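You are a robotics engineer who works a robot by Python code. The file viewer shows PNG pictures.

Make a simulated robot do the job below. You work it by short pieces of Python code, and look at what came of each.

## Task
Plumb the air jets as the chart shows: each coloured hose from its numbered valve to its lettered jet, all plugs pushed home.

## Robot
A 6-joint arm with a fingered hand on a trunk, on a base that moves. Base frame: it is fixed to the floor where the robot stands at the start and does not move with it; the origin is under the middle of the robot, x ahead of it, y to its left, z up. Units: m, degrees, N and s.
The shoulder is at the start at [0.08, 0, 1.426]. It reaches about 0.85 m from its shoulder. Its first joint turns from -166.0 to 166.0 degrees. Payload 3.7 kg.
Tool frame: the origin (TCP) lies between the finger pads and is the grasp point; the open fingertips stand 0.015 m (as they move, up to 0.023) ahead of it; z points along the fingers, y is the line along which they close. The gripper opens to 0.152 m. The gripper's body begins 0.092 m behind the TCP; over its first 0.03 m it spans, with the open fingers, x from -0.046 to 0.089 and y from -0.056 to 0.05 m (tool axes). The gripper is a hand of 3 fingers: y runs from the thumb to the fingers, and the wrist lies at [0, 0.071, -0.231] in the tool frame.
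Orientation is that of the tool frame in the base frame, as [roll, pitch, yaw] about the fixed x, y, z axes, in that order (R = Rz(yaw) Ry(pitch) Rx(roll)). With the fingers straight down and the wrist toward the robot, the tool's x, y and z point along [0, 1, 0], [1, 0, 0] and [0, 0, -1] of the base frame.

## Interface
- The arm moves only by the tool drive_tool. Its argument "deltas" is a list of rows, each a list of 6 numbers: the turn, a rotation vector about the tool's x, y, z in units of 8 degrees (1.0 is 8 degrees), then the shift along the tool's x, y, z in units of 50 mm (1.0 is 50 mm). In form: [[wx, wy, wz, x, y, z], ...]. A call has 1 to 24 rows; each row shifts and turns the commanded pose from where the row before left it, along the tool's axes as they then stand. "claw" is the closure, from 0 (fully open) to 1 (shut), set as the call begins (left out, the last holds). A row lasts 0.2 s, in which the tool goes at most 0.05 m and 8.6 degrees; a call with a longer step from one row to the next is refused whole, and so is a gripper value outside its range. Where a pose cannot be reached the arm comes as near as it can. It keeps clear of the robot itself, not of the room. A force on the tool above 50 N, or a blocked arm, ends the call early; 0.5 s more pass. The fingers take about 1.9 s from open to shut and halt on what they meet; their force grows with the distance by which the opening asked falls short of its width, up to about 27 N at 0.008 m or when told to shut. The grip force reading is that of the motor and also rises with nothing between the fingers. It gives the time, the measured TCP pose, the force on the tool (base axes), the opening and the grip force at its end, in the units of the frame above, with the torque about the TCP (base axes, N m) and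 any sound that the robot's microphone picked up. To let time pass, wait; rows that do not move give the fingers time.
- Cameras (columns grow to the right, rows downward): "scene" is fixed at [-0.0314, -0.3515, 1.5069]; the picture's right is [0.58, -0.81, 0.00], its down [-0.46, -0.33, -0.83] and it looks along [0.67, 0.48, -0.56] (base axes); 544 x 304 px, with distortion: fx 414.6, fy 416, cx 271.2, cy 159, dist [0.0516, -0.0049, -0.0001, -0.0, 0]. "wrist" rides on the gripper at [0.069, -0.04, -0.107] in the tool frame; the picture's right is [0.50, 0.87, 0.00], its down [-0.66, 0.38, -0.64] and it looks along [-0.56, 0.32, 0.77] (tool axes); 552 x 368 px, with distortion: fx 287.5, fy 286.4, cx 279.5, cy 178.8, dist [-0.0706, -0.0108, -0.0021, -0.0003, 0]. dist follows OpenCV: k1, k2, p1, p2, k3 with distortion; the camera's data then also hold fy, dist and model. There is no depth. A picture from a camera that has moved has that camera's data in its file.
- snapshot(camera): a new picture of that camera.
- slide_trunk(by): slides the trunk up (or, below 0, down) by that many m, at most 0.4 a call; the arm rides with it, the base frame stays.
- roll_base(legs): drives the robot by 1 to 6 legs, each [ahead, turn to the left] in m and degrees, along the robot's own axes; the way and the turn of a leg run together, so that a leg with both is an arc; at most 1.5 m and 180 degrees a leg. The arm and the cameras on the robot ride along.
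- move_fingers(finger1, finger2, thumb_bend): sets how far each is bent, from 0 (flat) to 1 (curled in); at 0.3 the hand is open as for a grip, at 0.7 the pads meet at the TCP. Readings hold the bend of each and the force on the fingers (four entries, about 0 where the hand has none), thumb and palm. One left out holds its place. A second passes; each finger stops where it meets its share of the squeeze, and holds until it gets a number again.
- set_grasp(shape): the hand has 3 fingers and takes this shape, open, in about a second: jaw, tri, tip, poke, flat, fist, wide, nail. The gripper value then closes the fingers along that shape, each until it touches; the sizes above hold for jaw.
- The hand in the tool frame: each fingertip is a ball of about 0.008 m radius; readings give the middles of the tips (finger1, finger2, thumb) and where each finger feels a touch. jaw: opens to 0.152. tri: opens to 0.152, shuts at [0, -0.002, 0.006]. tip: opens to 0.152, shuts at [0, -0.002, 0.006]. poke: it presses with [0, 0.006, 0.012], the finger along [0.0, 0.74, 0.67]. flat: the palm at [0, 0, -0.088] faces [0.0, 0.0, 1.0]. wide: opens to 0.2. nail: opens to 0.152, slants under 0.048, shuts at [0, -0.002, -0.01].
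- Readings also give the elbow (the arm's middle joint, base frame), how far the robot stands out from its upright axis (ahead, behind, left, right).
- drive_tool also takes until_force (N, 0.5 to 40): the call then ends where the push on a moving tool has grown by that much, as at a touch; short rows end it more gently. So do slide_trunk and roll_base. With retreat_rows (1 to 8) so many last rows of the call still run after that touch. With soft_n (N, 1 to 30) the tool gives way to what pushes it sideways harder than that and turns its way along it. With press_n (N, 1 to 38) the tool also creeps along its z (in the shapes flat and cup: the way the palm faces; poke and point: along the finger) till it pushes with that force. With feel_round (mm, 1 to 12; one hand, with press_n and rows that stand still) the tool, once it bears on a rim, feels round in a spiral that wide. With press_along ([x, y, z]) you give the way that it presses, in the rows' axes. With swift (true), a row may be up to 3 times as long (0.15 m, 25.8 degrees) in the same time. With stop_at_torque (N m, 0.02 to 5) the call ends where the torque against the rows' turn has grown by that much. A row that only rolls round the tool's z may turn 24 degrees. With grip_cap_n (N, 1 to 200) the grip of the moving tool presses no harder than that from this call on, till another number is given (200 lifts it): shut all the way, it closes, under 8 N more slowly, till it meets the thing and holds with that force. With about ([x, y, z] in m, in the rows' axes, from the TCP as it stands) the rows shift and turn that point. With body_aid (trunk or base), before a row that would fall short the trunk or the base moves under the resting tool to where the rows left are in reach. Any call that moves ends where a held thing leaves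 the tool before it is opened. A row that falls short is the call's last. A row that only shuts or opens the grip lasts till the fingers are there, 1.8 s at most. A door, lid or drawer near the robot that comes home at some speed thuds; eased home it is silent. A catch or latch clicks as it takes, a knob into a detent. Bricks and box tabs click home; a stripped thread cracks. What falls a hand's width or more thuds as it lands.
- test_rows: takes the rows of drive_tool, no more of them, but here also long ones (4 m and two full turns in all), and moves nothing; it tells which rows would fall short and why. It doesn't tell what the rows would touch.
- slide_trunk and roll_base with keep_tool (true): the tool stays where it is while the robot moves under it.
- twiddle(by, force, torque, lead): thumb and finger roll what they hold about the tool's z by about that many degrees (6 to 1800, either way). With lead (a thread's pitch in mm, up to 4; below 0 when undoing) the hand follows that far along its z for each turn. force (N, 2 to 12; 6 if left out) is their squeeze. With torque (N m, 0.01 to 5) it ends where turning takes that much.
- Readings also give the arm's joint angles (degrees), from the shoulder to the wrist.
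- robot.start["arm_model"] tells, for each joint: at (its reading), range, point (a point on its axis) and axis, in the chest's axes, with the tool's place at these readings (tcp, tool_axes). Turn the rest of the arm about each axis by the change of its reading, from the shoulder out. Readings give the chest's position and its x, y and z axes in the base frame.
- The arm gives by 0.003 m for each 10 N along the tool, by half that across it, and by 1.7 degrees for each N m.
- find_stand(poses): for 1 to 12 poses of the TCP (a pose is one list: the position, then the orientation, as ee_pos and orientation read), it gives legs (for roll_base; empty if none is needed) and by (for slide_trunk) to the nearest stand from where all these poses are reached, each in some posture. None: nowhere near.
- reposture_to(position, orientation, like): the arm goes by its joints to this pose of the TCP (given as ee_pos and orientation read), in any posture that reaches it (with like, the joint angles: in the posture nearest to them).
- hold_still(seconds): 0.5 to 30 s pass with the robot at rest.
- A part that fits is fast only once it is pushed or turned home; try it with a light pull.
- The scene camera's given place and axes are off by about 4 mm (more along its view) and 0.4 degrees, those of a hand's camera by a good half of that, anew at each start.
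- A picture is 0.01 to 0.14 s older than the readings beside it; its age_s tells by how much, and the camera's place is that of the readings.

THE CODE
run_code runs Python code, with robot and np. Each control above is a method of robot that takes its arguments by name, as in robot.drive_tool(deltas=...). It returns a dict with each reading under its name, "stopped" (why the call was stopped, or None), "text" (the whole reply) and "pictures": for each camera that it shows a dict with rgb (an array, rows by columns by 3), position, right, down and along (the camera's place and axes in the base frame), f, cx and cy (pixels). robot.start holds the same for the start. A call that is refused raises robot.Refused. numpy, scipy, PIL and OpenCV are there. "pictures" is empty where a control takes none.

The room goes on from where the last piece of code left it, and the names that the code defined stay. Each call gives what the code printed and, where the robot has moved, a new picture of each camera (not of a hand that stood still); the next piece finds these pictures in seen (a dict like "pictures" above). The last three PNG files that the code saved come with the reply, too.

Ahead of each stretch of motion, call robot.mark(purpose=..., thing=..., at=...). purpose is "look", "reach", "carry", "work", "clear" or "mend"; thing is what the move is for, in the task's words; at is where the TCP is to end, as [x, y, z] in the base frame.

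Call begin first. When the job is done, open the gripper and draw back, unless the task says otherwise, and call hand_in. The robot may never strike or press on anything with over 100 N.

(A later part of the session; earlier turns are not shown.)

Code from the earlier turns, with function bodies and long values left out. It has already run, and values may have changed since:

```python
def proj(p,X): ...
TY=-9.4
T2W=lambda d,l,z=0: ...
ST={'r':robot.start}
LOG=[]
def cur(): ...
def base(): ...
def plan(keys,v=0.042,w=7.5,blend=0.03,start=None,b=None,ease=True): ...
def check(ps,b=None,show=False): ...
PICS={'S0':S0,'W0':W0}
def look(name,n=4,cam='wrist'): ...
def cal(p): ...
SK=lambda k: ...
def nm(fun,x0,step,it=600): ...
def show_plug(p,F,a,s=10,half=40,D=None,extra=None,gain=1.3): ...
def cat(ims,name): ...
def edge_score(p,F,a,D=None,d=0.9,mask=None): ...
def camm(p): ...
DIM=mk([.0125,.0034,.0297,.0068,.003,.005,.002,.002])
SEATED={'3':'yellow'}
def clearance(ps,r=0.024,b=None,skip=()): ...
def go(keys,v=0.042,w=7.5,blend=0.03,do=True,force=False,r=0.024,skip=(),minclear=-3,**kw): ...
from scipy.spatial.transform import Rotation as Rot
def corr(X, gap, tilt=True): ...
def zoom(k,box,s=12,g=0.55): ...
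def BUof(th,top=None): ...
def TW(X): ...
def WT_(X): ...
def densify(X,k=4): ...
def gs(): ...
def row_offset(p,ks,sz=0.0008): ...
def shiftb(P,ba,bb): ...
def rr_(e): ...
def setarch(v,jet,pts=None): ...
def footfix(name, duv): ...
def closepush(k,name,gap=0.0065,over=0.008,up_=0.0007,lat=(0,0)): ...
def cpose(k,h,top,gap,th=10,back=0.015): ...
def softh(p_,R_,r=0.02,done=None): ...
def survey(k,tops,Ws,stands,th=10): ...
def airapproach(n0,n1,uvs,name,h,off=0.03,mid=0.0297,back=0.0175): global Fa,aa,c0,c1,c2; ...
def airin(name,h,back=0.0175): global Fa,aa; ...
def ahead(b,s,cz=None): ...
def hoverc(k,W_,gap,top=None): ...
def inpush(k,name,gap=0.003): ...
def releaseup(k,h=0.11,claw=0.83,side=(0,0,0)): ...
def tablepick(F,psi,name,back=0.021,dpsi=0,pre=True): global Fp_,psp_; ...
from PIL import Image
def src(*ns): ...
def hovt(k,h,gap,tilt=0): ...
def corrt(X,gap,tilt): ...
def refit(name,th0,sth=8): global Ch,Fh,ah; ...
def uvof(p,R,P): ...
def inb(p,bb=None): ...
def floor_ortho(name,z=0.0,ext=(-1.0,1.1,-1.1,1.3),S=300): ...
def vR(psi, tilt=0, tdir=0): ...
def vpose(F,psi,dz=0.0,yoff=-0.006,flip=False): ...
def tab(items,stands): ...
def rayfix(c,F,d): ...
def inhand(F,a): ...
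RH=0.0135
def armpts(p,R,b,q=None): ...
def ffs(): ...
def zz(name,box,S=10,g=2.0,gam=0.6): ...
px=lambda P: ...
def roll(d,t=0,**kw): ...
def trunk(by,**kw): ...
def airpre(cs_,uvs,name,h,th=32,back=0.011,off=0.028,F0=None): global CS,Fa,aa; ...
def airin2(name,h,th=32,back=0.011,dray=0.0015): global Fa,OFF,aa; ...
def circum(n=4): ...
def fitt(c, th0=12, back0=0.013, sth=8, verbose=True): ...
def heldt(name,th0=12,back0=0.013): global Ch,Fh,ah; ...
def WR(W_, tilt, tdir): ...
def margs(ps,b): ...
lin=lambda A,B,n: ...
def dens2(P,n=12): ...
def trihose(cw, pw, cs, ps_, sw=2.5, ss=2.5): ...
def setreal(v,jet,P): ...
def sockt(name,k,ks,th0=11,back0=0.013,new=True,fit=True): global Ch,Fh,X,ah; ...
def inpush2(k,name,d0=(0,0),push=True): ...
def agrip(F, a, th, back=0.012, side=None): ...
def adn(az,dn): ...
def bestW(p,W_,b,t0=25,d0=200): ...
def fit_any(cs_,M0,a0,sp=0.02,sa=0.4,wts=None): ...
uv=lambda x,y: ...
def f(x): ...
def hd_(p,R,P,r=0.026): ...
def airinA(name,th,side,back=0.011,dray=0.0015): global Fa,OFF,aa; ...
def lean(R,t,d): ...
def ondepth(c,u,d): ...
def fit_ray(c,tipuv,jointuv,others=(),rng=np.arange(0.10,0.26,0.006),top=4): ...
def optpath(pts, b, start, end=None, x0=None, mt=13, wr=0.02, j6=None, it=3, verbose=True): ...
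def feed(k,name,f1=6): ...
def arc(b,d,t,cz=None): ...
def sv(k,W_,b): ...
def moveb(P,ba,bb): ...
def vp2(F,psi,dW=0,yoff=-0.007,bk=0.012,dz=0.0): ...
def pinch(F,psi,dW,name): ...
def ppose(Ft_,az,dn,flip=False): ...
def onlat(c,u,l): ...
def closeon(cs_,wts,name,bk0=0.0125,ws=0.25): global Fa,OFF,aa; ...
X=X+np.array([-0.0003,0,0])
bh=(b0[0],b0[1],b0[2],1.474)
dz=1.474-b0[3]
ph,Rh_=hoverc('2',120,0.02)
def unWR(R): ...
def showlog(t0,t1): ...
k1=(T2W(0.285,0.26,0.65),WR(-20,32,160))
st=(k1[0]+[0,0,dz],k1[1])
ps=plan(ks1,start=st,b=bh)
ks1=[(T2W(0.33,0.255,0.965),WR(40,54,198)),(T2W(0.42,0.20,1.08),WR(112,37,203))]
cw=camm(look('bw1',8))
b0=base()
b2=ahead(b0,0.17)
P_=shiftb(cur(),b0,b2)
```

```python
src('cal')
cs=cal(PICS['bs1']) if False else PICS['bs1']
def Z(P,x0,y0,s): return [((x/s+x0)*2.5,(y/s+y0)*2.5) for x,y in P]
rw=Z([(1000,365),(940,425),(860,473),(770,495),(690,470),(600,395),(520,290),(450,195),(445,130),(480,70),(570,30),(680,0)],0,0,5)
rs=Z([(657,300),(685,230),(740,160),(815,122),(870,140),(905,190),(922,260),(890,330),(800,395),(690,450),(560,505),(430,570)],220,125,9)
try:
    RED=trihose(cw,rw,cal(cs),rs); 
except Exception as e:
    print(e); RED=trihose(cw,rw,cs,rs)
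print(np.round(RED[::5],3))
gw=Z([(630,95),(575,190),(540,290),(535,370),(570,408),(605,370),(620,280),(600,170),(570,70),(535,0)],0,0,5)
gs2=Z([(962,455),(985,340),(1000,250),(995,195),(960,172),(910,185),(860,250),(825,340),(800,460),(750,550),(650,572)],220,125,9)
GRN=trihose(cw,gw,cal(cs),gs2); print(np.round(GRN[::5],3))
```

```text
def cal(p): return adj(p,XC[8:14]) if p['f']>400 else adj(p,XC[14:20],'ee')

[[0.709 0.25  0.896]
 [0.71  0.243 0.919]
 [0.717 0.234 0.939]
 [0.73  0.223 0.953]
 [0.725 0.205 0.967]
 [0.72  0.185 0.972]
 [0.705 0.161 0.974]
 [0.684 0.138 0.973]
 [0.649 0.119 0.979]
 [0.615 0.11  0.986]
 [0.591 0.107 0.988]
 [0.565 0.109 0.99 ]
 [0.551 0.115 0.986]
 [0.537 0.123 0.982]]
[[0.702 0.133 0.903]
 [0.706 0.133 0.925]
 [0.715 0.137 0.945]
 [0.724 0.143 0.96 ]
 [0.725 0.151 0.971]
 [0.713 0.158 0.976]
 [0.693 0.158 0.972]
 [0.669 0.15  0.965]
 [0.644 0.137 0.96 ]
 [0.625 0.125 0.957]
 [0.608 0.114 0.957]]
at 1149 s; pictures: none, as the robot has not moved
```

```python
OFFR=np.array([-0.006,-0.004,0.005]); REDw=TW(densify(RED+OFFR,2)); GRNw=TW(densify(GRN+OFFR,2))
c=camm(PICS['bw1']); Fh,ah,Ch=fitt(c,12,0.016)
ph,Rh_=hoverc('2',120,0.02); print(np.round(WT_(ph),3),unWR(Rh_))
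keys2=[(T2W(0.70,0.225,1.065),WR(120,18,205)),(T2W(0.775,0.212,1.025),lean(Rh_,5,190)),(T2W(0.793,0.207,0.975),lean(Rh_,2,190)),(T2W(0.785,0.205,0.932),Rh_)]
ps=plan(keys2,start=P_,b=b2,blend=0.02); print(check(ps,b2),clearance(ps,RH,b2))
for p_,R_ in ps: print(np.round(WT_(p_),3),hd_(p_,R_,REDw,RH),hd_(p_,R_,GRNw,RH),softh(p_,R_,RH,[3,5]),round(np.linalg.norm(p_-SK('A')-[0,0,0.03]),3))
ps=plan([(ph,Rh_)],start=keys2[-1],b=b2,v=0.015); print(check(ps,b2),clearance(ps,RH,b2))
for p_,R_ in ps: print(np.round(WT_(p_),3),hd_(p_,R_,REDw,RH),hd_(p_,R_,GRNw,RH),softh(p_,R_,RH,[3,5]))
```

```text
centre [  0.9   0.8 -10.2] back 17.0 theta 6.9 ntilt -1.1 off 0.1 0.3 sc 1.50 tip [ 0.3 -3.2 25.7]
[0.698 0.204 0.921] (120, 7, 309)
rows 9 margin 13 maxstep 19 minJ6 73 end [ -1.  46.  32. -34. -73. -96.] {'chart': (40, 'th')}
[0.582 0.243 1.08 ] (126, 'cam') (146, 'th')  0.195
[0.603 0.24  1.078] (124, 'cam') (133, 'th')  0.203
[0.641 0.234 1.073] (117, 'th') (113, 'th')  0.221
[0.678 0.228 1.068] (98, 'th') (99, 'th')  0.244
[0.714 0.223 1.057] (83, 'th') (92, 'th')  0.266
[0.747 0.217 1.04 ] (68, 'f1') (84, 'th')  0.285
[0.775 0.212 1.019] (57, 'f1') (73, 'f1')  0.302
[0.789 0.208 0.983] (35, 'f1') (57, 'f1')  0.305
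[0.787 0.206 0.945] (11, 'f1') (41, 'f1')  0.296
[0.785 0.205 0.932] (2, 'f1') (38, 'f1')  0.292
rows 8 margin 27 maxstep 8 minJ6 73 end [  -4.   24.   70.  -33.  -88. -103.] {'chart': (40, 'th'), 'plugs': (22, 'th')}
[0.785 0.205 0.932] (2, 'f1') (38, 'f1') 
[0.778 0.205 0.931] (-5, 'f1') (37, 'f1') 
[0.765 0.205 0.93 ] (-5, 'f1') (35, 'f1') 
[0.753 0.205 0.928] (5, 'f1') (35, 'f1') 
[0.74  0.205 0.927] (13, 'f1') (35, 'cam') 
[0.727 0.204 0.925] (16, 'f2') (27, 'th') 
[0.715 0.204 0.923] (10, 'f2') (15, 'th') 
[0.702 0.204 0.922] (0, 'f2') (4, 'th') 
[0.698 0.204 0.921] (-2, 'f2') (0, 'th')
at 1149 s; pictures: none, as the robot has not moved
```

```python
roll(0.17); print(np.round(WT_([*base()[:2],0]),3))
go(keys2[:2],r=RH,blend=0.02); gs()
go(keys2[2:],r=RH,blend=0.02,v=0.02,until_force=6); gs(); look('bv0',6)
```

```text
t 1150.5 pos [0.6132, 0.1435, 1.0823] ori [179.4, 37.2, -167.6] F [-1.5, 0.1, -0.4] ff [11.7, 11.5, 9.1, 0.0] chz 1.472 stop  []
[0.188 0.085 0.   ]
rows 7 margin 13 maxstep 17 minJ6 94 end [  -3.   37.   70.  -33.  -94. -108.] | every row is in reach | {}
t 1152.3 pos [0.8006, 0.0843, 1.0227] ori [174.8, 3.3, -159.3] F [-0.5, -0.3, -0.4] ff [11.4, 11.5, 9.2, 0.0] chz 1.4729 stop  []
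[11.4, 11.5, 9.2] [[11.9, 6.9, -10.4], [-9.6, 6.9, -10.9], [0.0, -12.0, -11.1]] [[6.8, 4.8, -11.0], [-6.1, 2.6, -11.0], [1.8, -6.8, -8.9]]
rows 7 margin 23 maxstep 7 minJ6 73 end [ -1.  45.  32. -34. -73. -96.] | every row is in reach | {'chart': (40, 'th')}
t 1156.6 pos [0.8089, 0.0752, 0.9284] ori [173.1, -1.3, -159.8] F [0.3, -0.2, 0.6] ff [11.4, 11.4, 9.0, 0.0] chz 1.474 stop  []
[11.4, 11.4, 9.0] [[11.9, 6.9, -10.4], [-9.6, 6.9, -10.9], [0.0, -12.0, -11.1]] [[6.7, 4.4, -10.8], [-6.2, 3.2, -10.0], [0.0, -5.7, -7.5]]
at 1157 s; pictures: scene, wrist
```

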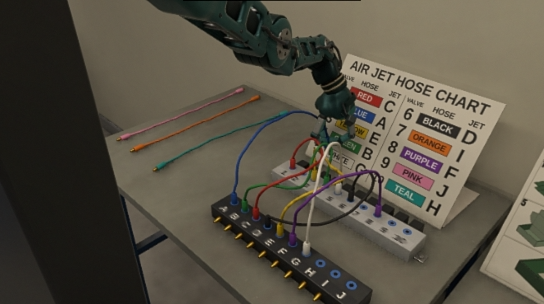

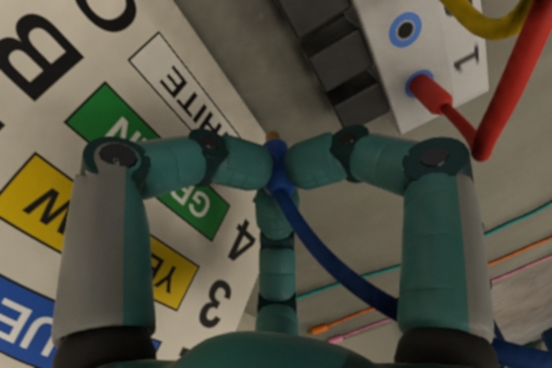

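```python
go([(ph,Rh_)],v=0.015,r=RH,until_force=6); gs(); sockt('bv1','2',['2'],7,0.016)
```

```text
rows 8 margin 27 maxstep 7 minJ6 73 end [  -4.   23.   71.  -33.  -88. -102.] | every row is in reach | {'plugs': (22, 'th')}
t 1160.5 pos [0.7258, 0.0881, 0.9184] ori [173.1, -1.4, -159.7] F [2.7, 0.5, -0.5] ff [12.7, 11.4, 9.4, 0.0] chz 1.474 stop  []
[12.7, 11.4, 9.4] [[11.1, 7.2, -11.4], [-9.6, 6.9, -10.9], [0.0, -12.0, -11.1]] [[7.8, 3.4, -9.9], [-5.8, 3.5, -9.7], [0.4, -6.3, -8.2]]
centre [ 0.8  1.2 -9.7] back 23.4 theta 4.6 ntilt -14.7 off -1.0 -0.8 sc 1.91 tip [-10.9  -2.9  31.1]
row [ 0.8  1.8 -0.1] 0.19
tip rel [13.3  3.4 11.6] tilt 13.5
at 1161 s; pictures: scene, wrist, a.png
```

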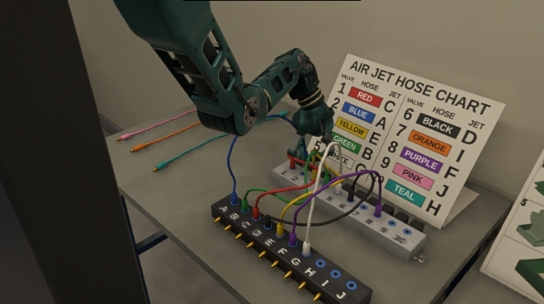

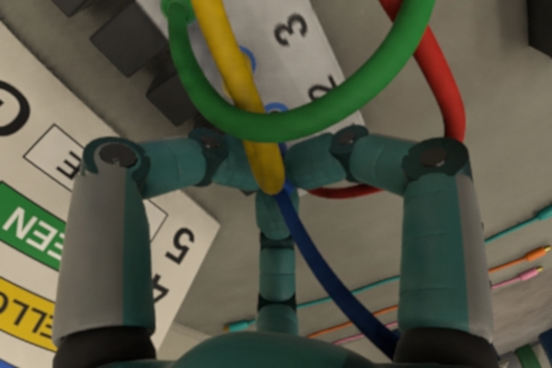

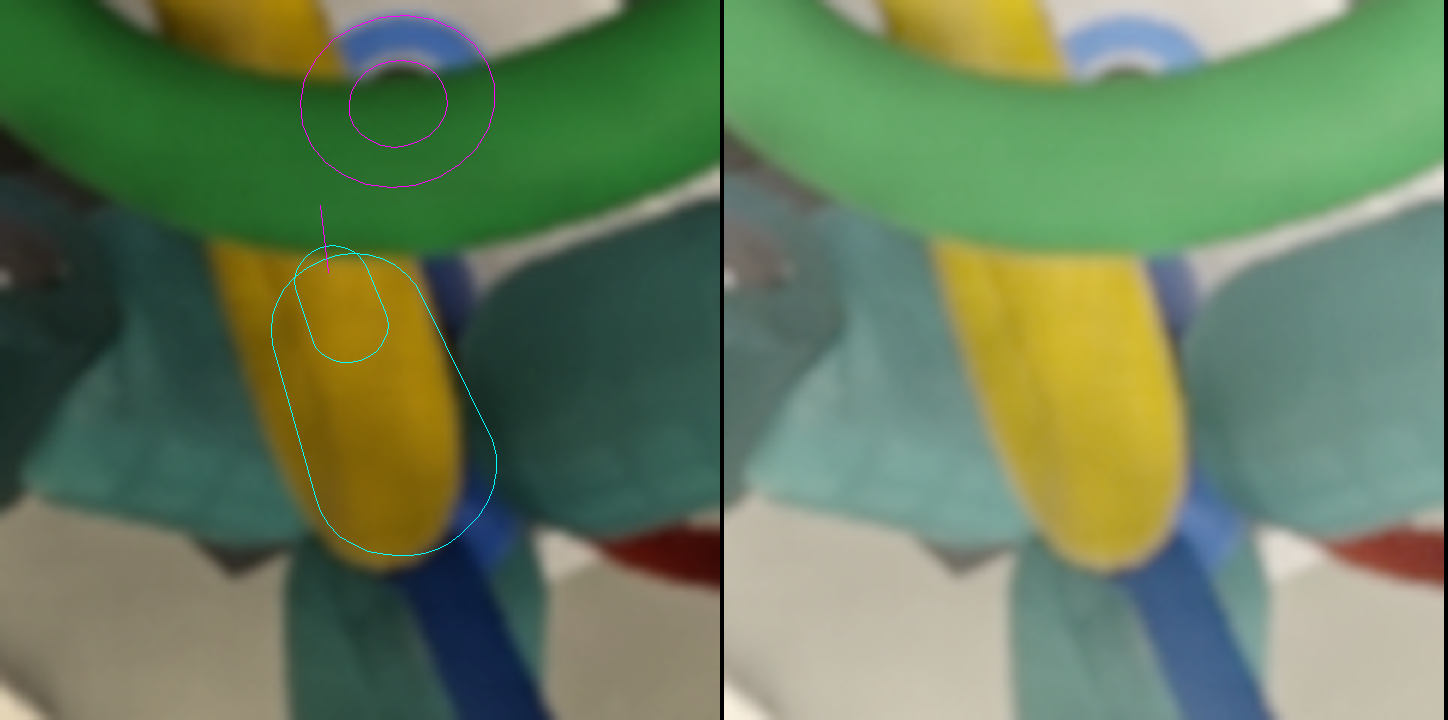

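```python
c0_=camm(PICS['bv0']); Fh,ah,Ch=fitt(c0_,7,0.016); x0_,v0_=row_offset(c0_,['2']); print('row bv0',np.round(x0_*1e3,1),v0_)
pe0,Re0=c0_['ee']; im0=show_plug(c0_,pe0+Re0@Fh,Re0@ah,s=6,half=60,gain=1.5)
sockt('bv1','2',['2'],new=False,fit=False); a_=np.array(Image.open('a.png'))[:,:720]; cat([im0,a_],'a.png')
```

```text
centre [ 0.8  1.2 -9.7] back 18.1 theta 1.2 ntilt -5.9 off 0.1 -0.3 sc 1.61 tip [-2.8  0.1 26.9]
row bv0 [-0.6  1.6 -0.2] 0.4946143424881519
row [ 0.8  1.8 -0.1] 0.19
tip rel [ 5.   3.  16.2] tilt 7.3
at 1161 s; pictures: a.png
```

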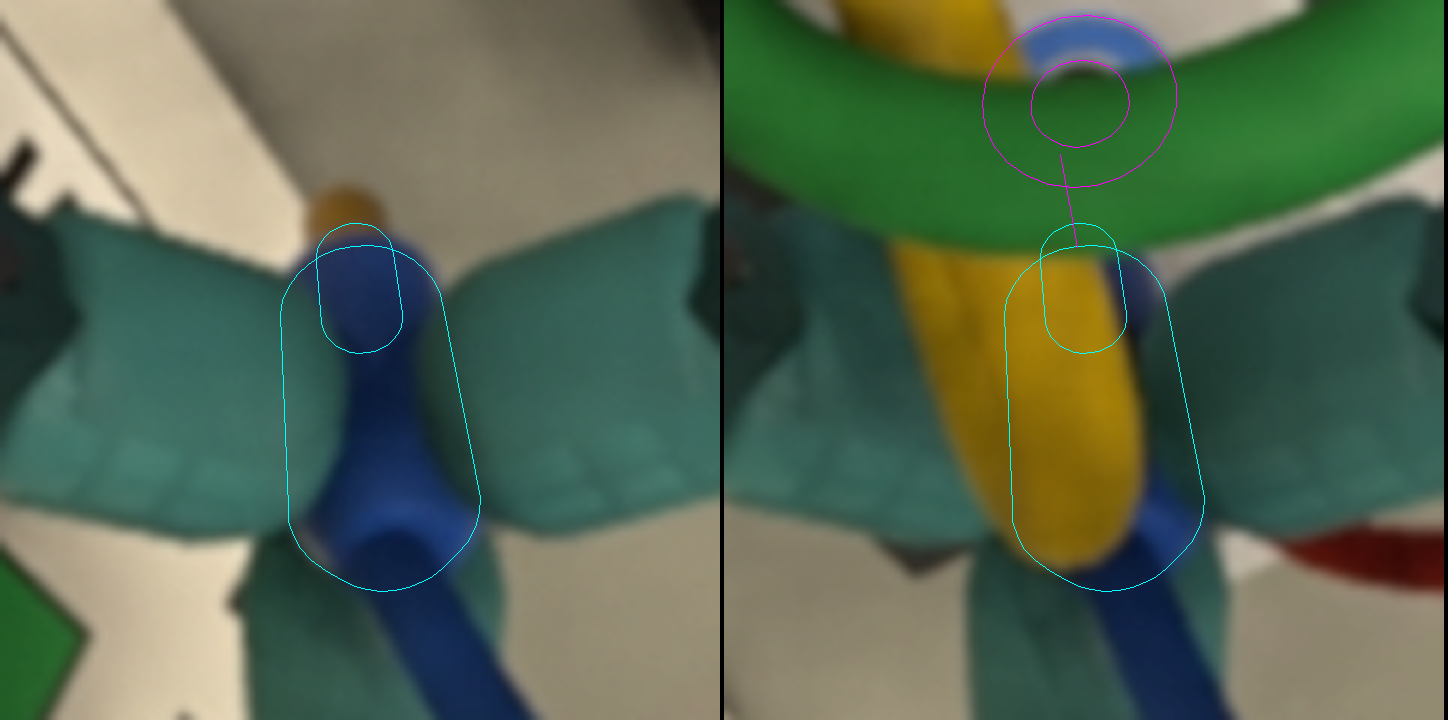

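```python
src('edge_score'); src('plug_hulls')
c_=proj(c0_,pe0+Re0@Fh-Re0@ah*0.008); ox,oy=int(c_[0]-60),int(c_[1]-60)
tipuv=np.array([ox+(346+0.5)/6-0.5,oy+(220+0.5)/6-0.5]); print(tipuv)
def fitt2(c,tipuv,th0=8,back0=0.016,n=4):
    pe,Re=c['ee']; C0,n_=circum(n); sg=0.0004+0.0006/np.sqrt(n_)
    def ax(x):
        B=BUof(x[1],'th'); a_=B[0]*np.cos(np.radians(x[2]))+B[1]*np.sin(np.radians(x[2])); C_=C0+[x[3],x[4],0]; C_=C_+a_*(-0.004-C_[2])/a_[2]; return C_+a_*x[0],a_,C_
    def fun(x):
        F_,a_,_=ax(x); e=proj(c,pe+Re@(F_+a_*(DIM['lb']-0.0015)))-tipuv
        return -edge_score(c,pe+Re@F_,Re@a_)+0.02*((x[3]/sg)**2+(x[4]/sg)**2)+0.01*(((x[1]-th0)/8)**2+(x[2]/5)**2+((x[0]-back0)/0.005)**2)+0.1*(e**2).sum()
    best=sorted((nm(fun,np.array([back0+b_,t_,0,0,0]),np.array([0.001,3.0,2.0,0.0005,0.0005]),200) for b_ in (-0.003,0,0.003) for t_ in (th0-5,th0+5)),key=lambda t:t[1])
    x,v=nm(fun,best[0][0],np.array([0.0004,1,1.0,0.0003,0.0003]),300); F_,a_,C_=ax(x)
    print('centre',np.round(C0*1e3,1),'back %.1f theta %.1f ntilt %.1f off %.1f %.1f sc %.2f tip'%(x[0]*1e3,x[1],x[2],x[3]*1e3,x[4]*1e3,-v),np.round((F_+a_*DIM['lb'])*1e3,1)); return F_,a_,C_
Fh,ah,Ch=fitt2(c0_,tipuv)
im0=show_plug(c0_,pe0+Re0@Fh,Re0@ah,s=6,half=60,gain=1.5)
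sockt('bv1','2',['2'],new=False,fit=False); a_=np.array(Image.open('a.png'))[:,:720]; cat([im0,a_],'a.png')
```

```text
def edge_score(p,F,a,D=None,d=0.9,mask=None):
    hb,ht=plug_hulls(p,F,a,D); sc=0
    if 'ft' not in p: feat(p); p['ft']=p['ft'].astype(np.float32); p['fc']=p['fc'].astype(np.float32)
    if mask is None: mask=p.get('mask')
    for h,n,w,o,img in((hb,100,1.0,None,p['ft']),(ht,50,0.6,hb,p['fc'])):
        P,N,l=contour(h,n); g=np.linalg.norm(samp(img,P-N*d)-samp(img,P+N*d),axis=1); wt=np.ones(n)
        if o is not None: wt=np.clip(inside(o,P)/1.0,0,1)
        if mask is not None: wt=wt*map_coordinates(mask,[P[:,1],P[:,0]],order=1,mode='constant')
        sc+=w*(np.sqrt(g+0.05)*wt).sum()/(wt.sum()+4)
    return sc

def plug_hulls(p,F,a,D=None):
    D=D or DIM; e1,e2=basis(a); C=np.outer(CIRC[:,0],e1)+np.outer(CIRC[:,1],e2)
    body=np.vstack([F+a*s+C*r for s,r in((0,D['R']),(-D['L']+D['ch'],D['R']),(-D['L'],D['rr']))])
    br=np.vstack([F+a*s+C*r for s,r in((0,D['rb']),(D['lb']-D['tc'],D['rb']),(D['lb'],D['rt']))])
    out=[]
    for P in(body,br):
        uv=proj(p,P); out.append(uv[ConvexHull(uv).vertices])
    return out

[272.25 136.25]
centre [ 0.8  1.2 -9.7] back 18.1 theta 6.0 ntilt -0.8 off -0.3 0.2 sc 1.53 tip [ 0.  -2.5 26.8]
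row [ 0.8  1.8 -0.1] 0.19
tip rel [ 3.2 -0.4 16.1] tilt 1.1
at 1161 s; pictures: a.png
```

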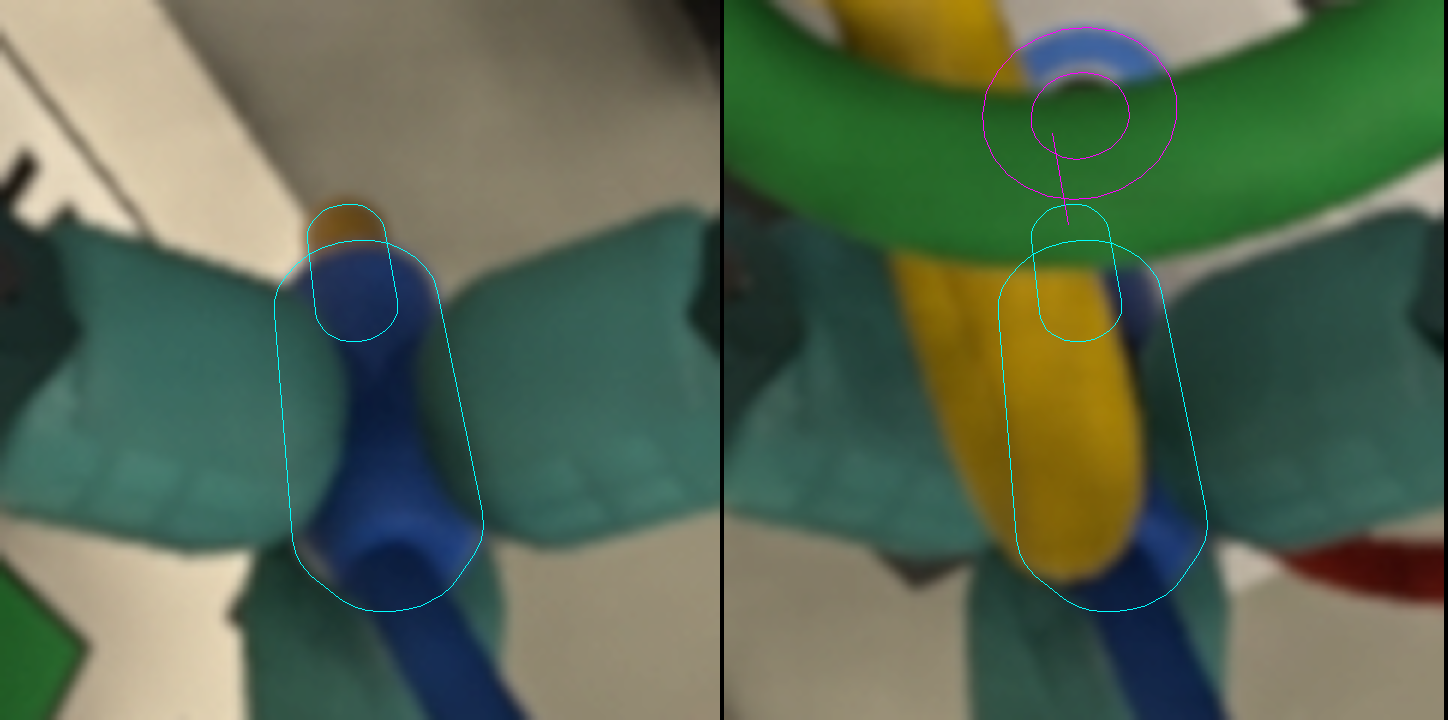

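```python
go([corr(X,0.003)],v=0.008,w=4,r=RH,until_force=6); gs(); sockt('bv2','2',['2'],fit=False)
```

```text
rows 2 margin 28 maxstep 1 minJ6 86 end [  -5.   22.   70.  -34.  -86. -100.] | every row is in reach | {'valves': (33, 'th'), 'plugs': (10, 'th')}
t 1161.5 pos [0.7203, 0.0899, 0.9067] ori [173.8, -0.8, -159.3] F [0.1, -0.3, 1.0] ff [11.8, 11.3, 9.1, 0.1] chz 1.474 stop  []
[11.8, 11.3, 9.1] [[11.1, 7.2, -11.4], [-9.6, 6.9, -10.9], [0.0, -12.0, -11.1]] [[6.7, 4.0, -10.0], [-5.7, 2.9, -9.9], [0.3, -6.3, -9.2]]
row [-0.6  2.7 -0. ] 0.49
tip rel [-0.6  0.3  4.3] tilt 0.2
at 1162 s; pictures: scene, wrist, a.png
```

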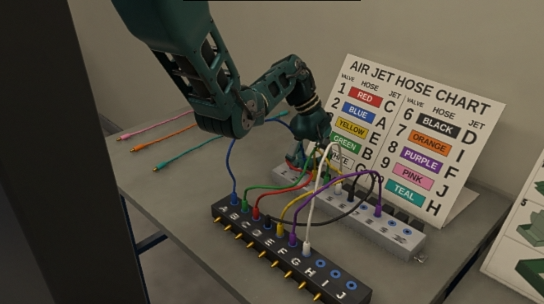

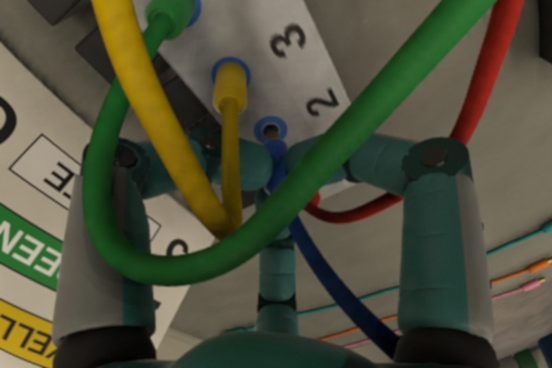

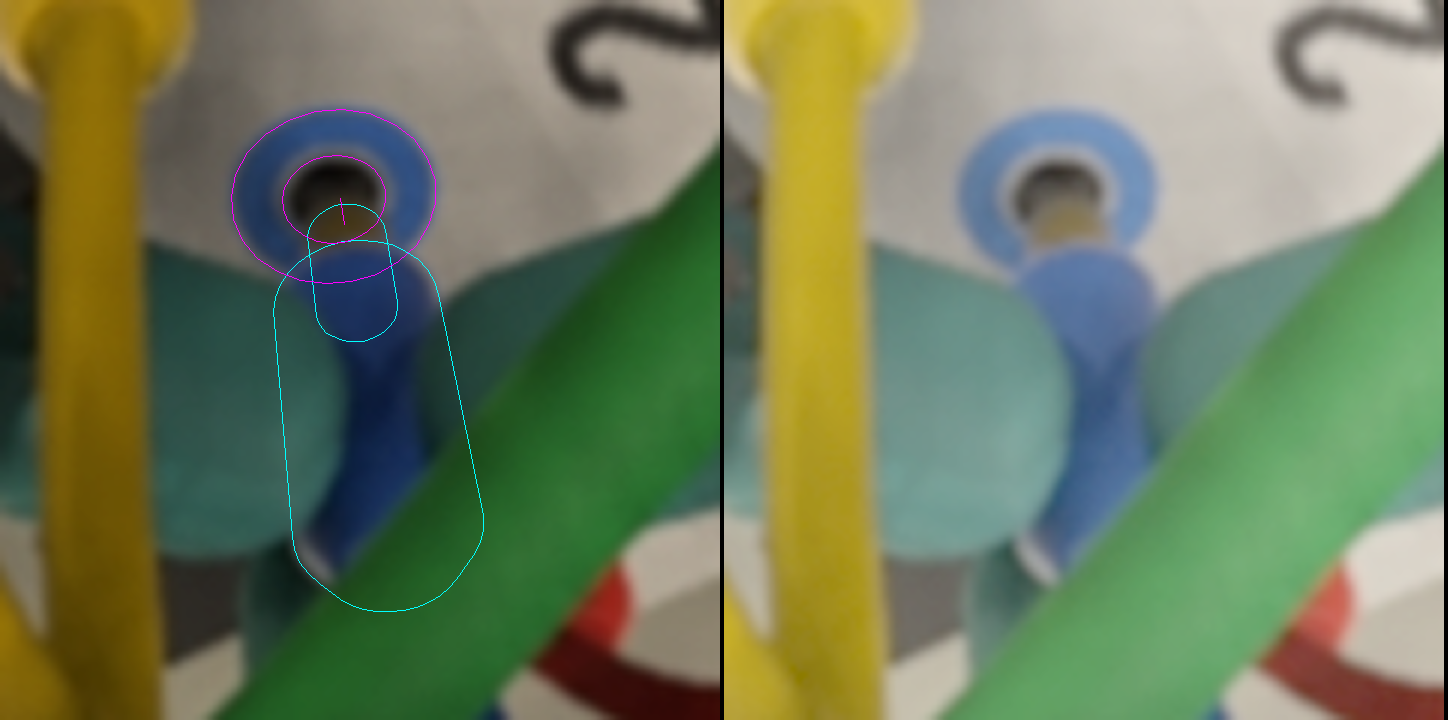

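```python
robot.mark(purpose='work',thing='push blue plug home in valve 2',at=[float(x) for x in cur()[0]-[0,0,0.018]])
sn=inpush2('2','bv3',(0.0005,-0.0003))
```

```text
t 1163.2 pos [0.722, 0.0881, 0.8976] ori [173.8, -0.7, -159.3] F [-0.4, 0.6, 5.4] ff [12.2, 13.1, 9.3, 0.1] chz 1.4733 stop  []
tip depth -4.8
t 1165.2 pos [0.7218, 0.0891, 0.8884] ori [174.1, -0.1, -159.4] F [-2.4, 0.6, 22.6] ff [27.7, 27.1, 28.1, 0.0] chz 1.4734 stop  ['heard: snap']
[27.7, 27.1, 28.1] [[10.9, 7.3, -11.3], [-11.0, 6.3, -11.0], [0.0, -12.6, -12.1]] [[5.7, 4.6, -7.2], [-4.6, 3.6, -5.7], [0.4, -5.2, -5.2]]
True
tip rel [  1.3  -0.5 -14. ] tilt 0.7
at 1165 s; pictures: scene, wrist, a.png
```

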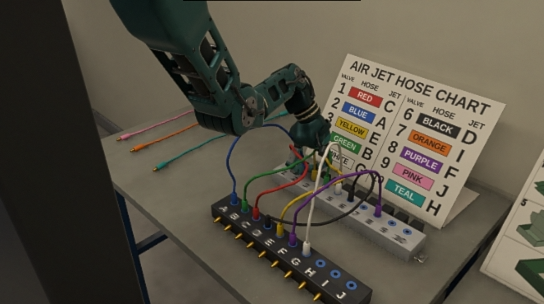

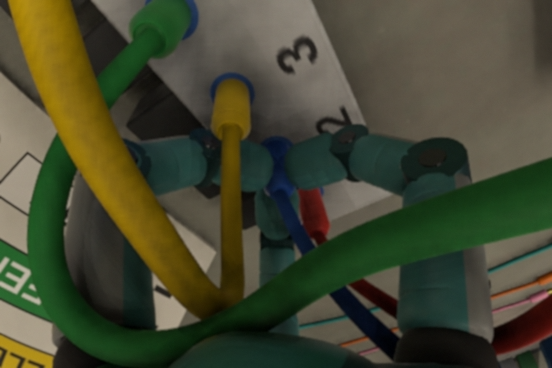

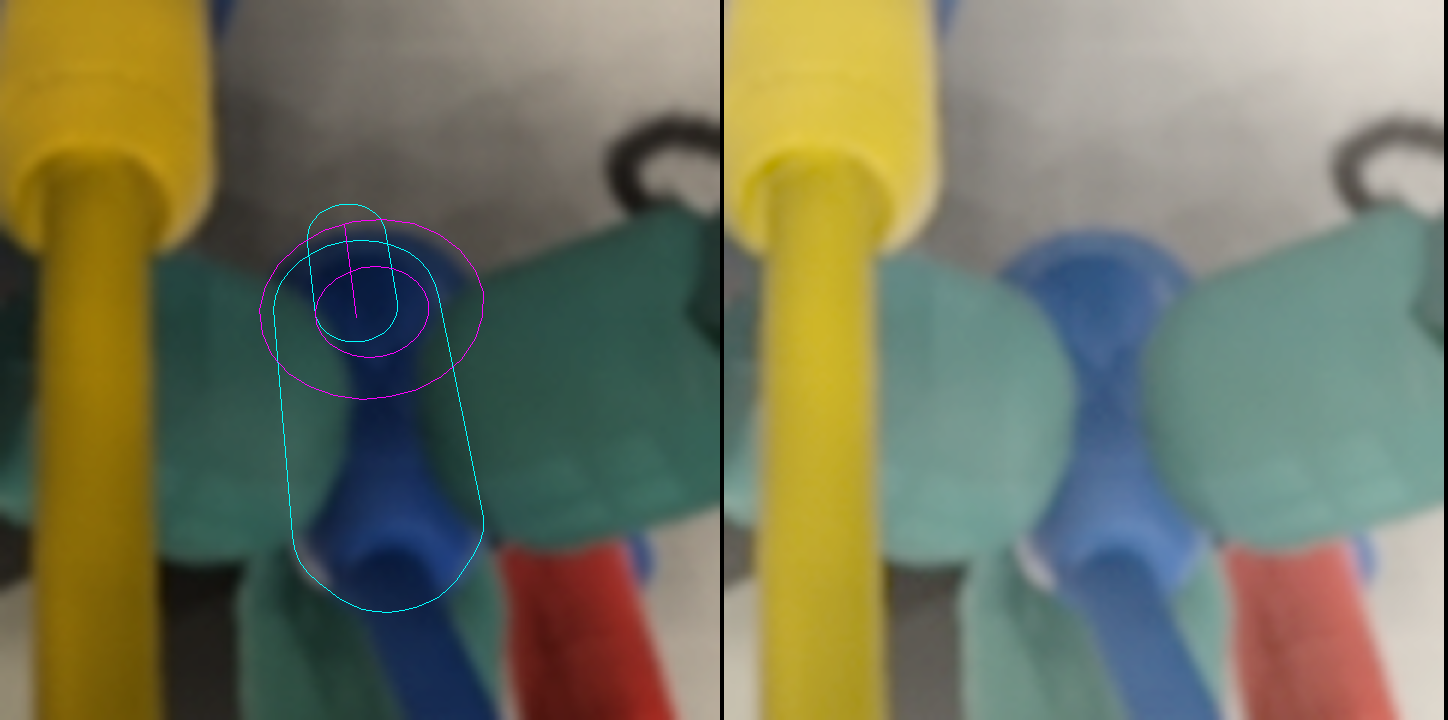

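```python
SEATED['2']=SEATED.get('A') if isinstance(SEATED,dict) else None
print(SEATED)
def showlog(t0,t1):
    for r in LOG:
        if t0<=r['time_s']<=t1:
            R=Rot.from_euler('xyz',r['orientation'],degrees=True).as_matrix(); print(r['time_s'],np.round(WT_(np.array(r['ee_pos'])),3),unWR(R),np.round(WT_(np.array(r['chest position'])),3),round(r['robot x, y, heading'][2]-TY),np.round(np.delete(r['joint angles'],2)),round(r['grip_width'],3))
showlog(927,1036); print(); showlog(1061,1134)
```

```text
) [0.174 0.175 1.288] 45 [-13.   1. 112.  34. -46. 147.] 0.025
946.9 [0.406 0.672 0.848] (-97, 33, 264) [0.173 0.175 1.288] 45 [-14.   1. 109.  36. -44. 145.] 0.025
947.4 [0.405 0.673 0.848] (-97, 33, 264) [0.173 0.175 1.288] 45 [-14.   1. 109.  35. -44. 145.] 0.025
949.6 [0.403 0.673 0.847] (-97, 33, 264) [0.173 0.175 1.288] 45 [-14.   1. 109.  35. -44. 145.] 0.012
950.7 [0.404 0.672 0.853] (-96, 33, 264) [0.173 0.175 1.288] 45 [-14.   1. 110.  35. -44. 146.] 0.011
953.0 [0.406 0.882 0.838] (-90, 28, 270) [0.173 0.175 1.288] 45 [-25.  40.  48.  43. -28. 133.] 0.01
955.1 [0.404 0.883 0.839] (-90, 28, 270) [0.173 0.175 1.288] 45 [-25.  40.  48.  42. -28. 134.] 0.035
956.1 [0.404 0.882 0.839] (-90, 28, 270) [0.173 0.175 1.288] 45 [-25.  40.  48.  42. -28. 134.] 0.035
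957.1 [0.405 0.881 0.811] (-90, 28, 270) [0.172 0.176 1.263] 45 [-25.  40.  48.  43. -28. 133.] 0.035
958.4 [0.403 0.87  0.782] (-92, 23, 264) [0.172 0.177 1.263] 45 [-26.  42.  42.  35. -26. 139.] 0.035
960.2 [0.402 0.867 0.783] (-92, 23, 264) [0.173 0.177 1.263] 45 [-26.  41.  44.  33. -26. 140.] 0.013
961.1 [0.402 0.867 0.783] (-92, 23, 264) [0.172 0.177 1.263] 45 [-26.  41.  44.  33. -26. 140.] 0.011
962.9 [0.402 0.867 0.783] (-92, 23, 264) [0.172 0.177 1.263] 45 [-26.  41.  44.  33. -26. 140.] 0.029
963.6 [0.405 0.864 0.786] (-92, 23, 264) [0.172 0.177 1.263] 45 [-26.  40.  47.  32. -28. 142.] 0.029
965.6 [0.403 0.866 0.787] (-92, 23, 264) [0.172 0.177 1.263] 45 [-26.  40.  47.  32. -28. 142.] 0.012
966.7 [0.403 0.866 0.787] (-92, 23, 264) [0.172 0.177 1.263] 45 [-26.  40.  47.  32. -28. 142.] 0.012
969.3 [0.317 0.823 0.869] (-88, 35, 271) [0.172 0.177 1.263] 45 [-32.  20.  91.  23. -39. 158.] 0.012
972.4 [0.317 0.822 1.079] (-88, 35, 271) [0.173 0.177 1.47 ] 45 [-32.  21.  92.  22. -40. 158.] 0.012
974.1 [0.258 0.763 1.081] (-88, 35, 271) [0.115 0.119 1.469] 45 [-32.  21.  92.  22. -40. 158.] 0.012
979.8 [0.251 0.602 1.05 ] (-87, 25, 279) [0.115 0.121 1.47 ] 45 [-24.   0. 120.  27. -60. 158.] 0.011
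980.8 [0.251 0.602 1.05 ] (-87, 25, 279) [0.115 0.121 1.47 ] 45 [-25.   0. 120.  26. -60. 158.] 0.011
986.9 [0.004 0.651 1.12 ] (-56, 36, 292) [0.115 0.121 1.47 ] 45 [-60.   8. 119.  17. -54. 159.] 0.011
987.9 [0.004 0.651 1.12 ] (-56, 36, 292) [0.115 0.121 1.47 ] 45 [-60.   8. 119.  17. -54. 159.] 0.011
996.9 [0.412 0.055 0.941] (-178, 9, 22) [0.115 0.121 1.47 ] 45 [ 73. -10. 120.  13. -80. 150.] 0.011
1003.1 [0.496 0.055 0.91 ] (-178, 8, 15) [0.115 0.12  1.47 ] 45 [ 67.   2. 100.  11. -72. 155.] 0.008
1003.6 [0.496 0.055 0.91 ] (-178, 8, 15) [0.115 0.12  1.47 ] 45 [ 67.   2. 100.  11. -72. 155.] 0.008
1004.4 [0.496 0.056 0.902] (-178, 9, 12) [0.115 0.12  1.47 ] 45 [ 67.   2.  98.  11. -71. 155.] 0.008
1004.9 [0.496 0.056 0.902] (-178, 9, 11) [0.115 0.12  1.47 ] 45 [ 67.   2.  98.  11. -71. 155.] 0.008
1006.5 [0.494 0.056 0.898] (-178, 9, 11) [0.116 0.12  1.47 ] 45 [ 67.   2.  97.  12. -70. 154.] 0.008
1008.3 [0.495 0.054 0.893] (-178, 9, 11) [0.115 0.119 1.469] 45 [ 67.   2.  96.  12. -69. 154.] 0.008
1010.4 [0.495 0.055 0.886] (-178, 9, 12) [0.11  0.121 1.47 ] 45 [ 67.   2.  93.  12. -67. 154.] 0.009
1010.9 [0.495 0.055 0.886] (-178, 9, 10) [0.113 0.121 1.469] 45 [ 67.   2.  94.  12. -67. 154.] 0.009
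1012.4 [0.492 0.053 0.891] (-178, 9, 11) [0.116 0.119 1.468] 45 [ 67.   2.  96.  12. -69. 154.] 0.031
1014.1 [0.495 0.054 0.919] (-178, 9, 11) [0.117 0.119 1.468] 45 [ 67.   2. 101.  11. -75. 156.] 0.047
1015.7 [0.495 0.055 0.95 ] (-178, 9, 11) [0.117 0.119 1.468] 45 [ 67.   3. 107.  11. -81. 157.] 0.044
1017.0 [0.443 0.061 0.985] (-178, 9, 11) [0.117 0.119 1.468] 45 [ 70.  -3. 123.  12. -91. 156.] 0.044
1018.7 [ 0.26  -0.122  0.986] (-178, 9, 10) [-0.068 -0.065  1.47 ] 45 [ 70.  -3. 122.  12. -91. 156.] 0.044
1023.2 [0.24  0.103 0.802] (-30, 28, 150) [-0.062 -0.059  1.469] 45 [ 13.  -7.  85.  10. -84.  60.] 0.033
1026.2 [0.241 0.103 0.588] (-30, 28, 150) [-0.063 -0.06   1.257] 45 [ 13.  -6.  84.  10. -84.  60.] 0.033
1027.6 [0.294 0.055 0.591] (-30, 30, 150) [-0.063 -0.06   1.257] 45 [ 27.  -3.  81.   8. -85.  47.] 0.033
1028.8 [0.32  0.041 0.591] (-30, 32, 150) [-0.063 -0.06   1.257] 45 [ 30.  -0.  78.   6. -83.  44.] 0.033
1030.4 [0.321 0.042 0.597] (-30, 32, 150) [-0.063 -0.06   1.257] 45 [ 30.  -0.  79.   6. -84.  45.] 0.011
1032.0 [0.32  0.042 0.597] (-30, 32, 150) [-0.063 -0.06   1.257] 45 [ 30.  -0.  79.   6. -84.  45.] 0.025
1032.7 [0.319 0.042 0.59 ] (-30, 32, 150) [-0.063 -0.06   1.257] 45 [ 30.   0.  77.   6. -83.  44.] 0.025
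1034.5 [0.319 0.042 0.591] (-30, 32, 150) [-0.063 -0.06   1.257] 45 [ 30.   0.  77.   6. -83.  44.] 0.011

1064.6 [ 0.731 -0.075  0.95 ] (130, 5, 300) [0.191 0.087 1.471] 15 [  34.   27.   71.  -18.  -68. -146.] 0.032
1066.4 [ 0.658 -0.122  0.985] (85, 6, 188) [0.191 0.087 1.471] 15 [  38.   19.   90.  -34.  -90. -113.] 0.032
1068.4 [ 0.491 -0.17   0.986] (85, 6, 187) [0.024 0.043 1.471] 15 [  39.   20.   90.  -34.  -90. -113.] 0.032
1070.0 [ 0.428 -0.153  0.886] (72, 0, 53) [0.027 0.045 1.47 ] 15 [ 38.  14.  77. -40. -87. -95.] 0.032
1070.8 [ 0.414 -0.154  0.856] (69, 0, 24) [0.027 0.045 1.47 ] 15 [ 38.  13.  72. -40. -84. -89.] 0.032
1072.7 [ 0.414 -0.153  0.839] (69, 0, 24) [0.027 0.045 1.47 ] 15 [ 38.  14.  66. -41. -81. -86.] 0.032
1075.0 [ 0.414 -0.153  0.839] (69, 0, 12) [0.027 0.045 1.47 ] 15 [ 38.  14.  66. -41. -81. -86.] 0.015
1077.2 [ 0.255 -0.151  0.802] (88, 17, 178) [0.027 0.045 1.47 ] 15 [  74.  -18.   90.  -18.  -31. -129.] 0.013
1078.9 [ 0.256 -0.151  0.803] (88, 17, 178) [0.027 0.045 1.47 ] 15 [  73.  -18.   90.  -18.  -32. -129.] 0.036
1080.4 [ 0.256 -0.151  0.803] (88, 17, 178) [0.027 0.045 1.47 ] 15 [  73.  -18.   90.  -18.  -32. -129.] 0.036
1086.3 [ 0.247 -0.142  0.781] (-2, 10, 349) [0.027 0.045 1.47 ] 15 [  55.   14.   49.  -29. -104.  -36.] 0.036
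1087.6 [ 0.277 -0.141  0.755] (-2, 5, 336) [0.027 0.045 1.47 ] 15 [ 54.  19.  36. -24. -93. -31.] 0.036
1089.5 [ 0.274 -0.143  0.756] (-2, 5, 336) [0.027 0.045 1.47 ] 15 [ 54.  19.  35. -24. -93. -32.] 0.013
1091.8 [ 0.053 -0.18   0.781] (2, 1, 166) [0.027 0.045 1.47 ] 15 [101.  -5.  77. -40. -77. -77.] 0.012
1092.8 [ 0.051 -0.18   0.782] (2, 1, 166) [0.027 0.045 1.47 ] 15 [101.  -5.  77. -41. -77. -77.] 0.012
1094.8 [-0.079 -0.259  0.801] (8, 3, 150) [0.027 0.045 1.47 ] 15 [ 126.    9.   64.  -38.  -58. -103.] 0.012
1095.8 [-0.078 -0.259  0.8  ] (8, 3, 150) [0.027 0.045 1.47 ] 15 [ 126.    9.   64.  -38.  -58. -103.] 0.012
1104.8 [0.439 0.271 0.931] (150, 16, 339) [0.027 0.043 1.471] 15 [ -19.   18.   84.  -23.  -92. -120.] 0.011
1109.2 [0.44  0.271 0.931] (150, 16, 339) [0.027 0.043 1.471] 15 [ -19.   18.   84.  -23.  -92. -120.] 0.011
1110.9 [0.498 0.241 0.907] (168, 10, 1) [0.027 0.044 1.471] 15 [ -13.   20.   74.  -22.  -72. -138.] 0.011
1111.8 [0.498 0.241 0.906] (168, 9, 0) [0.027 0.043 1.471] 15 [ -14.   20.   74.  -22.  -72. -138.] 0.011
1112.9 [0.497 0.241 0.901] (168, 9, 0) [0.027 0.043 1.471] 15 [ -14.   20.   74.  -22.  -71. -138.] 0.011
1113.8 [0.497 0.241 0.901] (168, 10, 0) [0.027 0.043 1.471] 15 [ -14.   20.   74.  -22.  -71. -138.] 0.011
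1115.8 [0.497 0.241 0.891] (168, 10, 0) [0.027 0.044 1.471] 15 [ -14.   20.   72.  -22.  -69. -137.] 0.012
1118.0 [0.496 0.241 0.884] (168, 9, 359) [0.025 0.043 1.471] 15 [ -14.   20.   69.  -23.  -67. -136.] 0.012
1118.8 [0.496 0.241 0.884] (168, 9, 360) [0.026 0.044 1.471] 15 [ -14.   20.   69.  -22.  -67. -136.] 0.012
1120.2 [0.495 0.24  0.89 ] (168, 10, 360) [0.027 0.044 1.471] 15 [ -14.   20.   71.  -22.  -69. -136.] 0.032
1123.7 [0.499 0.246 0.965] (168, 9, 0) [0.027 0.044 1.471] 15 [ -14.   21.   86.  -21.  -84. -142.] 0.033
1127.0 [0.346 0.35  0.952] (69, 46, 236) [0.027 0.044 1.471] 15 [-37.  -7. 112.  -8. -97. -16.] 0.033
1130.1 [0.258 0.311 0.811] (-30, 30, 150) [0.027 0.044 1.471] 15 [-54.   1.  78.  10. -78.  97.] 0.033
1133.1 [0.257 0.309 0.595] (-30, 30, 150) [0.027 0.044 1.255] 15 [-54.   1.  77.  10. -78.  97.] 0.033
1133.9 [0.296 0.299 0.598] (-30, 30, 150) [0.027 0.044 1.255] 15 [-47.   2.  77.  10. -79.  89.] 0.033
at 1165 s; pictures: none, as the robot has not moved
```

```python
print(SEATED if len(str(SEATED))<600 else list(SEATED))
showlog(926,947)
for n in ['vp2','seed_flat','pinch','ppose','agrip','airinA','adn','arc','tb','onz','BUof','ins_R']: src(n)
```

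```text
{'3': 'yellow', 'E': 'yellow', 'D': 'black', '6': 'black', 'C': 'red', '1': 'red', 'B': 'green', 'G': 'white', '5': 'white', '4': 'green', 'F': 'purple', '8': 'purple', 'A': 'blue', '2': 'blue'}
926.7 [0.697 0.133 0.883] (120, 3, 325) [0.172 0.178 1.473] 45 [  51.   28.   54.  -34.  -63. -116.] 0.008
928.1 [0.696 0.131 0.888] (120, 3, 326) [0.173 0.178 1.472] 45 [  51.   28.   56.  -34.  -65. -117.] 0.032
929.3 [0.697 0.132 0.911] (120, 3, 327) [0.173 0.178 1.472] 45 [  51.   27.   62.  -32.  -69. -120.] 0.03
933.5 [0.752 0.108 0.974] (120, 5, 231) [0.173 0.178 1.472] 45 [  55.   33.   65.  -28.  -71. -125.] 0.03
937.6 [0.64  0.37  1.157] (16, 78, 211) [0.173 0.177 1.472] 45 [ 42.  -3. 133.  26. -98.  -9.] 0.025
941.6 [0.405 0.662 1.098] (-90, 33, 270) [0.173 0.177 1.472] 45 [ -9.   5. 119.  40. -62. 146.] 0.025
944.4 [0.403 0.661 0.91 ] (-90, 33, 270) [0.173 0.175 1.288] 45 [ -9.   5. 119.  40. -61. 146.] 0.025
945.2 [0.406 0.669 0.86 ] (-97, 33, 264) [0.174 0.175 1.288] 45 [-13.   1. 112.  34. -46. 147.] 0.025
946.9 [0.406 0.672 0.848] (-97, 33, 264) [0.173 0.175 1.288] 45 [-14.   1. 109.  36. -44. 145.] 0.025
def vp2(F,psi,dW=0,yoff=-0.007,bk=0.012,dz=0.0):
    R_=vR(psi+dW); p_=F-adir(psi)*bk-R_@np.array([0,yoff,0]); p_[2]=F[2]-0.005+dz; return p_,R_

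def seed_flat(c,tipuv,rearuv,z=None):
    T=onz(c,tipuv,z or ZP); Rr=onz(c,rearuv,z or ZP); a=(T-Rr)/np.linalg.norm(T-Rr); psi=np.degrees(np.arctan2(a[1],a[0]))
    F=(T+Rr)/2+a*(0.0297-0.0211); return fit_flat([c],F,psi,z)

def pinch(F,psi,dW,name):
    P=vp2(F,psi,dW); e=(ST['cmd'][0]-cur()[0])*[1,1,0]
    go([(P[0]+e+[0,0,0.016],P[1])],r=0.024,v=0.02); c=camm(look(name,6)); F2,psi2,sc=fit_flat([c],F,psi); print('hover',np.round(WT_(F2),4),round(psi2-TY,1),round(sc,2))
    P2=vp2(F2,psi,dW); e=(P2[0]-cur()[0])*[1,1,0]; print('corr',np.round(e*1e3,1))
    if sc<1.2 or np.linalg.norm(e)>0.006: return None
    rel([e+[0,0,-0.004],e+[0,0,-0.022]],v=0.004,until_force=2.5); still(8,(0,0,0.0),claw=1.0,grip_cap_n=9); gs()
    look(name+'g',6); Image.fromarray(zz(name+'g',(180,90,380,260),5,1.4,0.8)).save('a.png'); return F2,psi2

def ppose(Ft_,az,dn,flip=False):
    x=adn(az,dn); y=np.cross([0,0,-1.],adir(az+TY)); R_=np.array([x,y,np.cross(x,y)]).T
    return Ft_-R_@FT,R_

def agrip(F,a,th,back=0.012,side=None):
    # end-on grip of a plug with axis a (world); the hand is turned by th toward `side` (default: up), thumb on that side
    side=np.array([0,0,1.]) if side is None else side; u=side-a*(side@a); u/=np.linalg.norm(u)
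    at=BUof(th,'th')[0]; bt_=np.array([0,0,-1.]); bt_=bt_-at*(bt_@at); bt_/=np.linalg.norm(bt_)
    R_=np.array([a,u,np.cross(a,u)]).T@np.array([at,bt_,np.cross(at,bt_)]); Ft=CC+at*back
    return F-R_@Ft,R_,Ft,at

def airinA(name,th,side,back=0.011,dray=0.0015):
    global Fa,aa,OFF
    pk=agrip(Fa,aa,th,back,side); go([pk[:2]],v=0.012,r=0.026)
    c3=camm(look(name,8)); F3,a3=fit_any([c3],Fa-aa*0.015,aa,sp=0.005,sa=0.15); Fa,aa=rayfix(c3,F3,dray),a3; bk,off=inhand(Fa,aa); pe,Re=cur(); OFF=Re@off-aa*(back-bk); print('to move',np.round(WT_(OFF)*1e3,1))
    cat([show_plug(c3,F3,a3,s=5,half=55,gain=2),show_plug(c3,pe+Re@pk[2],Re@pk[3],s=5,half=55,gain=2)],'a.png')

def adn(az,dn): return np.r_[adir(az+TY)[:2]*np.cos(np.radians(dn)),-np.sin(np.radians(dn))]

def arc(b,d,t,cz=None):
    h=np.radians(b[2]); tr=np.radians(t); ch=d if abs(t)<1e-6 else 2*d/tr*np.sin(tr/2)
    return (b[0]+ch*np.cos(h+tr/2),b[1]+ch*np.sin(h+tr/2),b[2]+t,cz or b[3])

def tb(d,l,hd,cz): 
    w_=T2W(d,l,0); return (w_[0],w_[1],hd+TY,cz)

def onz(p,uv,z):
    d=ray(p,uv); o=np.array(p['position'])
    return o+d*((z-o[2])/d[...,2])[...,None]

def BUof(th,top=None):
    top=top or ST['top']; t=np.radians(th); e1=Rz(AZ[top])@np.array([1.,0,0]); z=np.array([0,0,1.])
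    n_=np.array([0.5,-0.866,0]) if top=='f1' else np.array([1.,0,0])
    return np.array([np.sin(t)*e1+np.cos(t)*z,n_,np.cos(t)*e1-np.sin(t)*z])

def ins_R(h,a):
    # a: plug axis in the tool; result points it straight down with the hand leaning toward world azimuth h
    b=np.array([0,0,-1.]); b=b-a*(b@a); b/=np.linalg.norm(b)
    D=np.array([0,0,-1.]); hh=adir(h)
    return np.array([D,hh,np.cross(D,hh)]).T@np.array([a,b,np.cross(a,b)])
at 1165 s; pictures: none, as the robot has not moved
```

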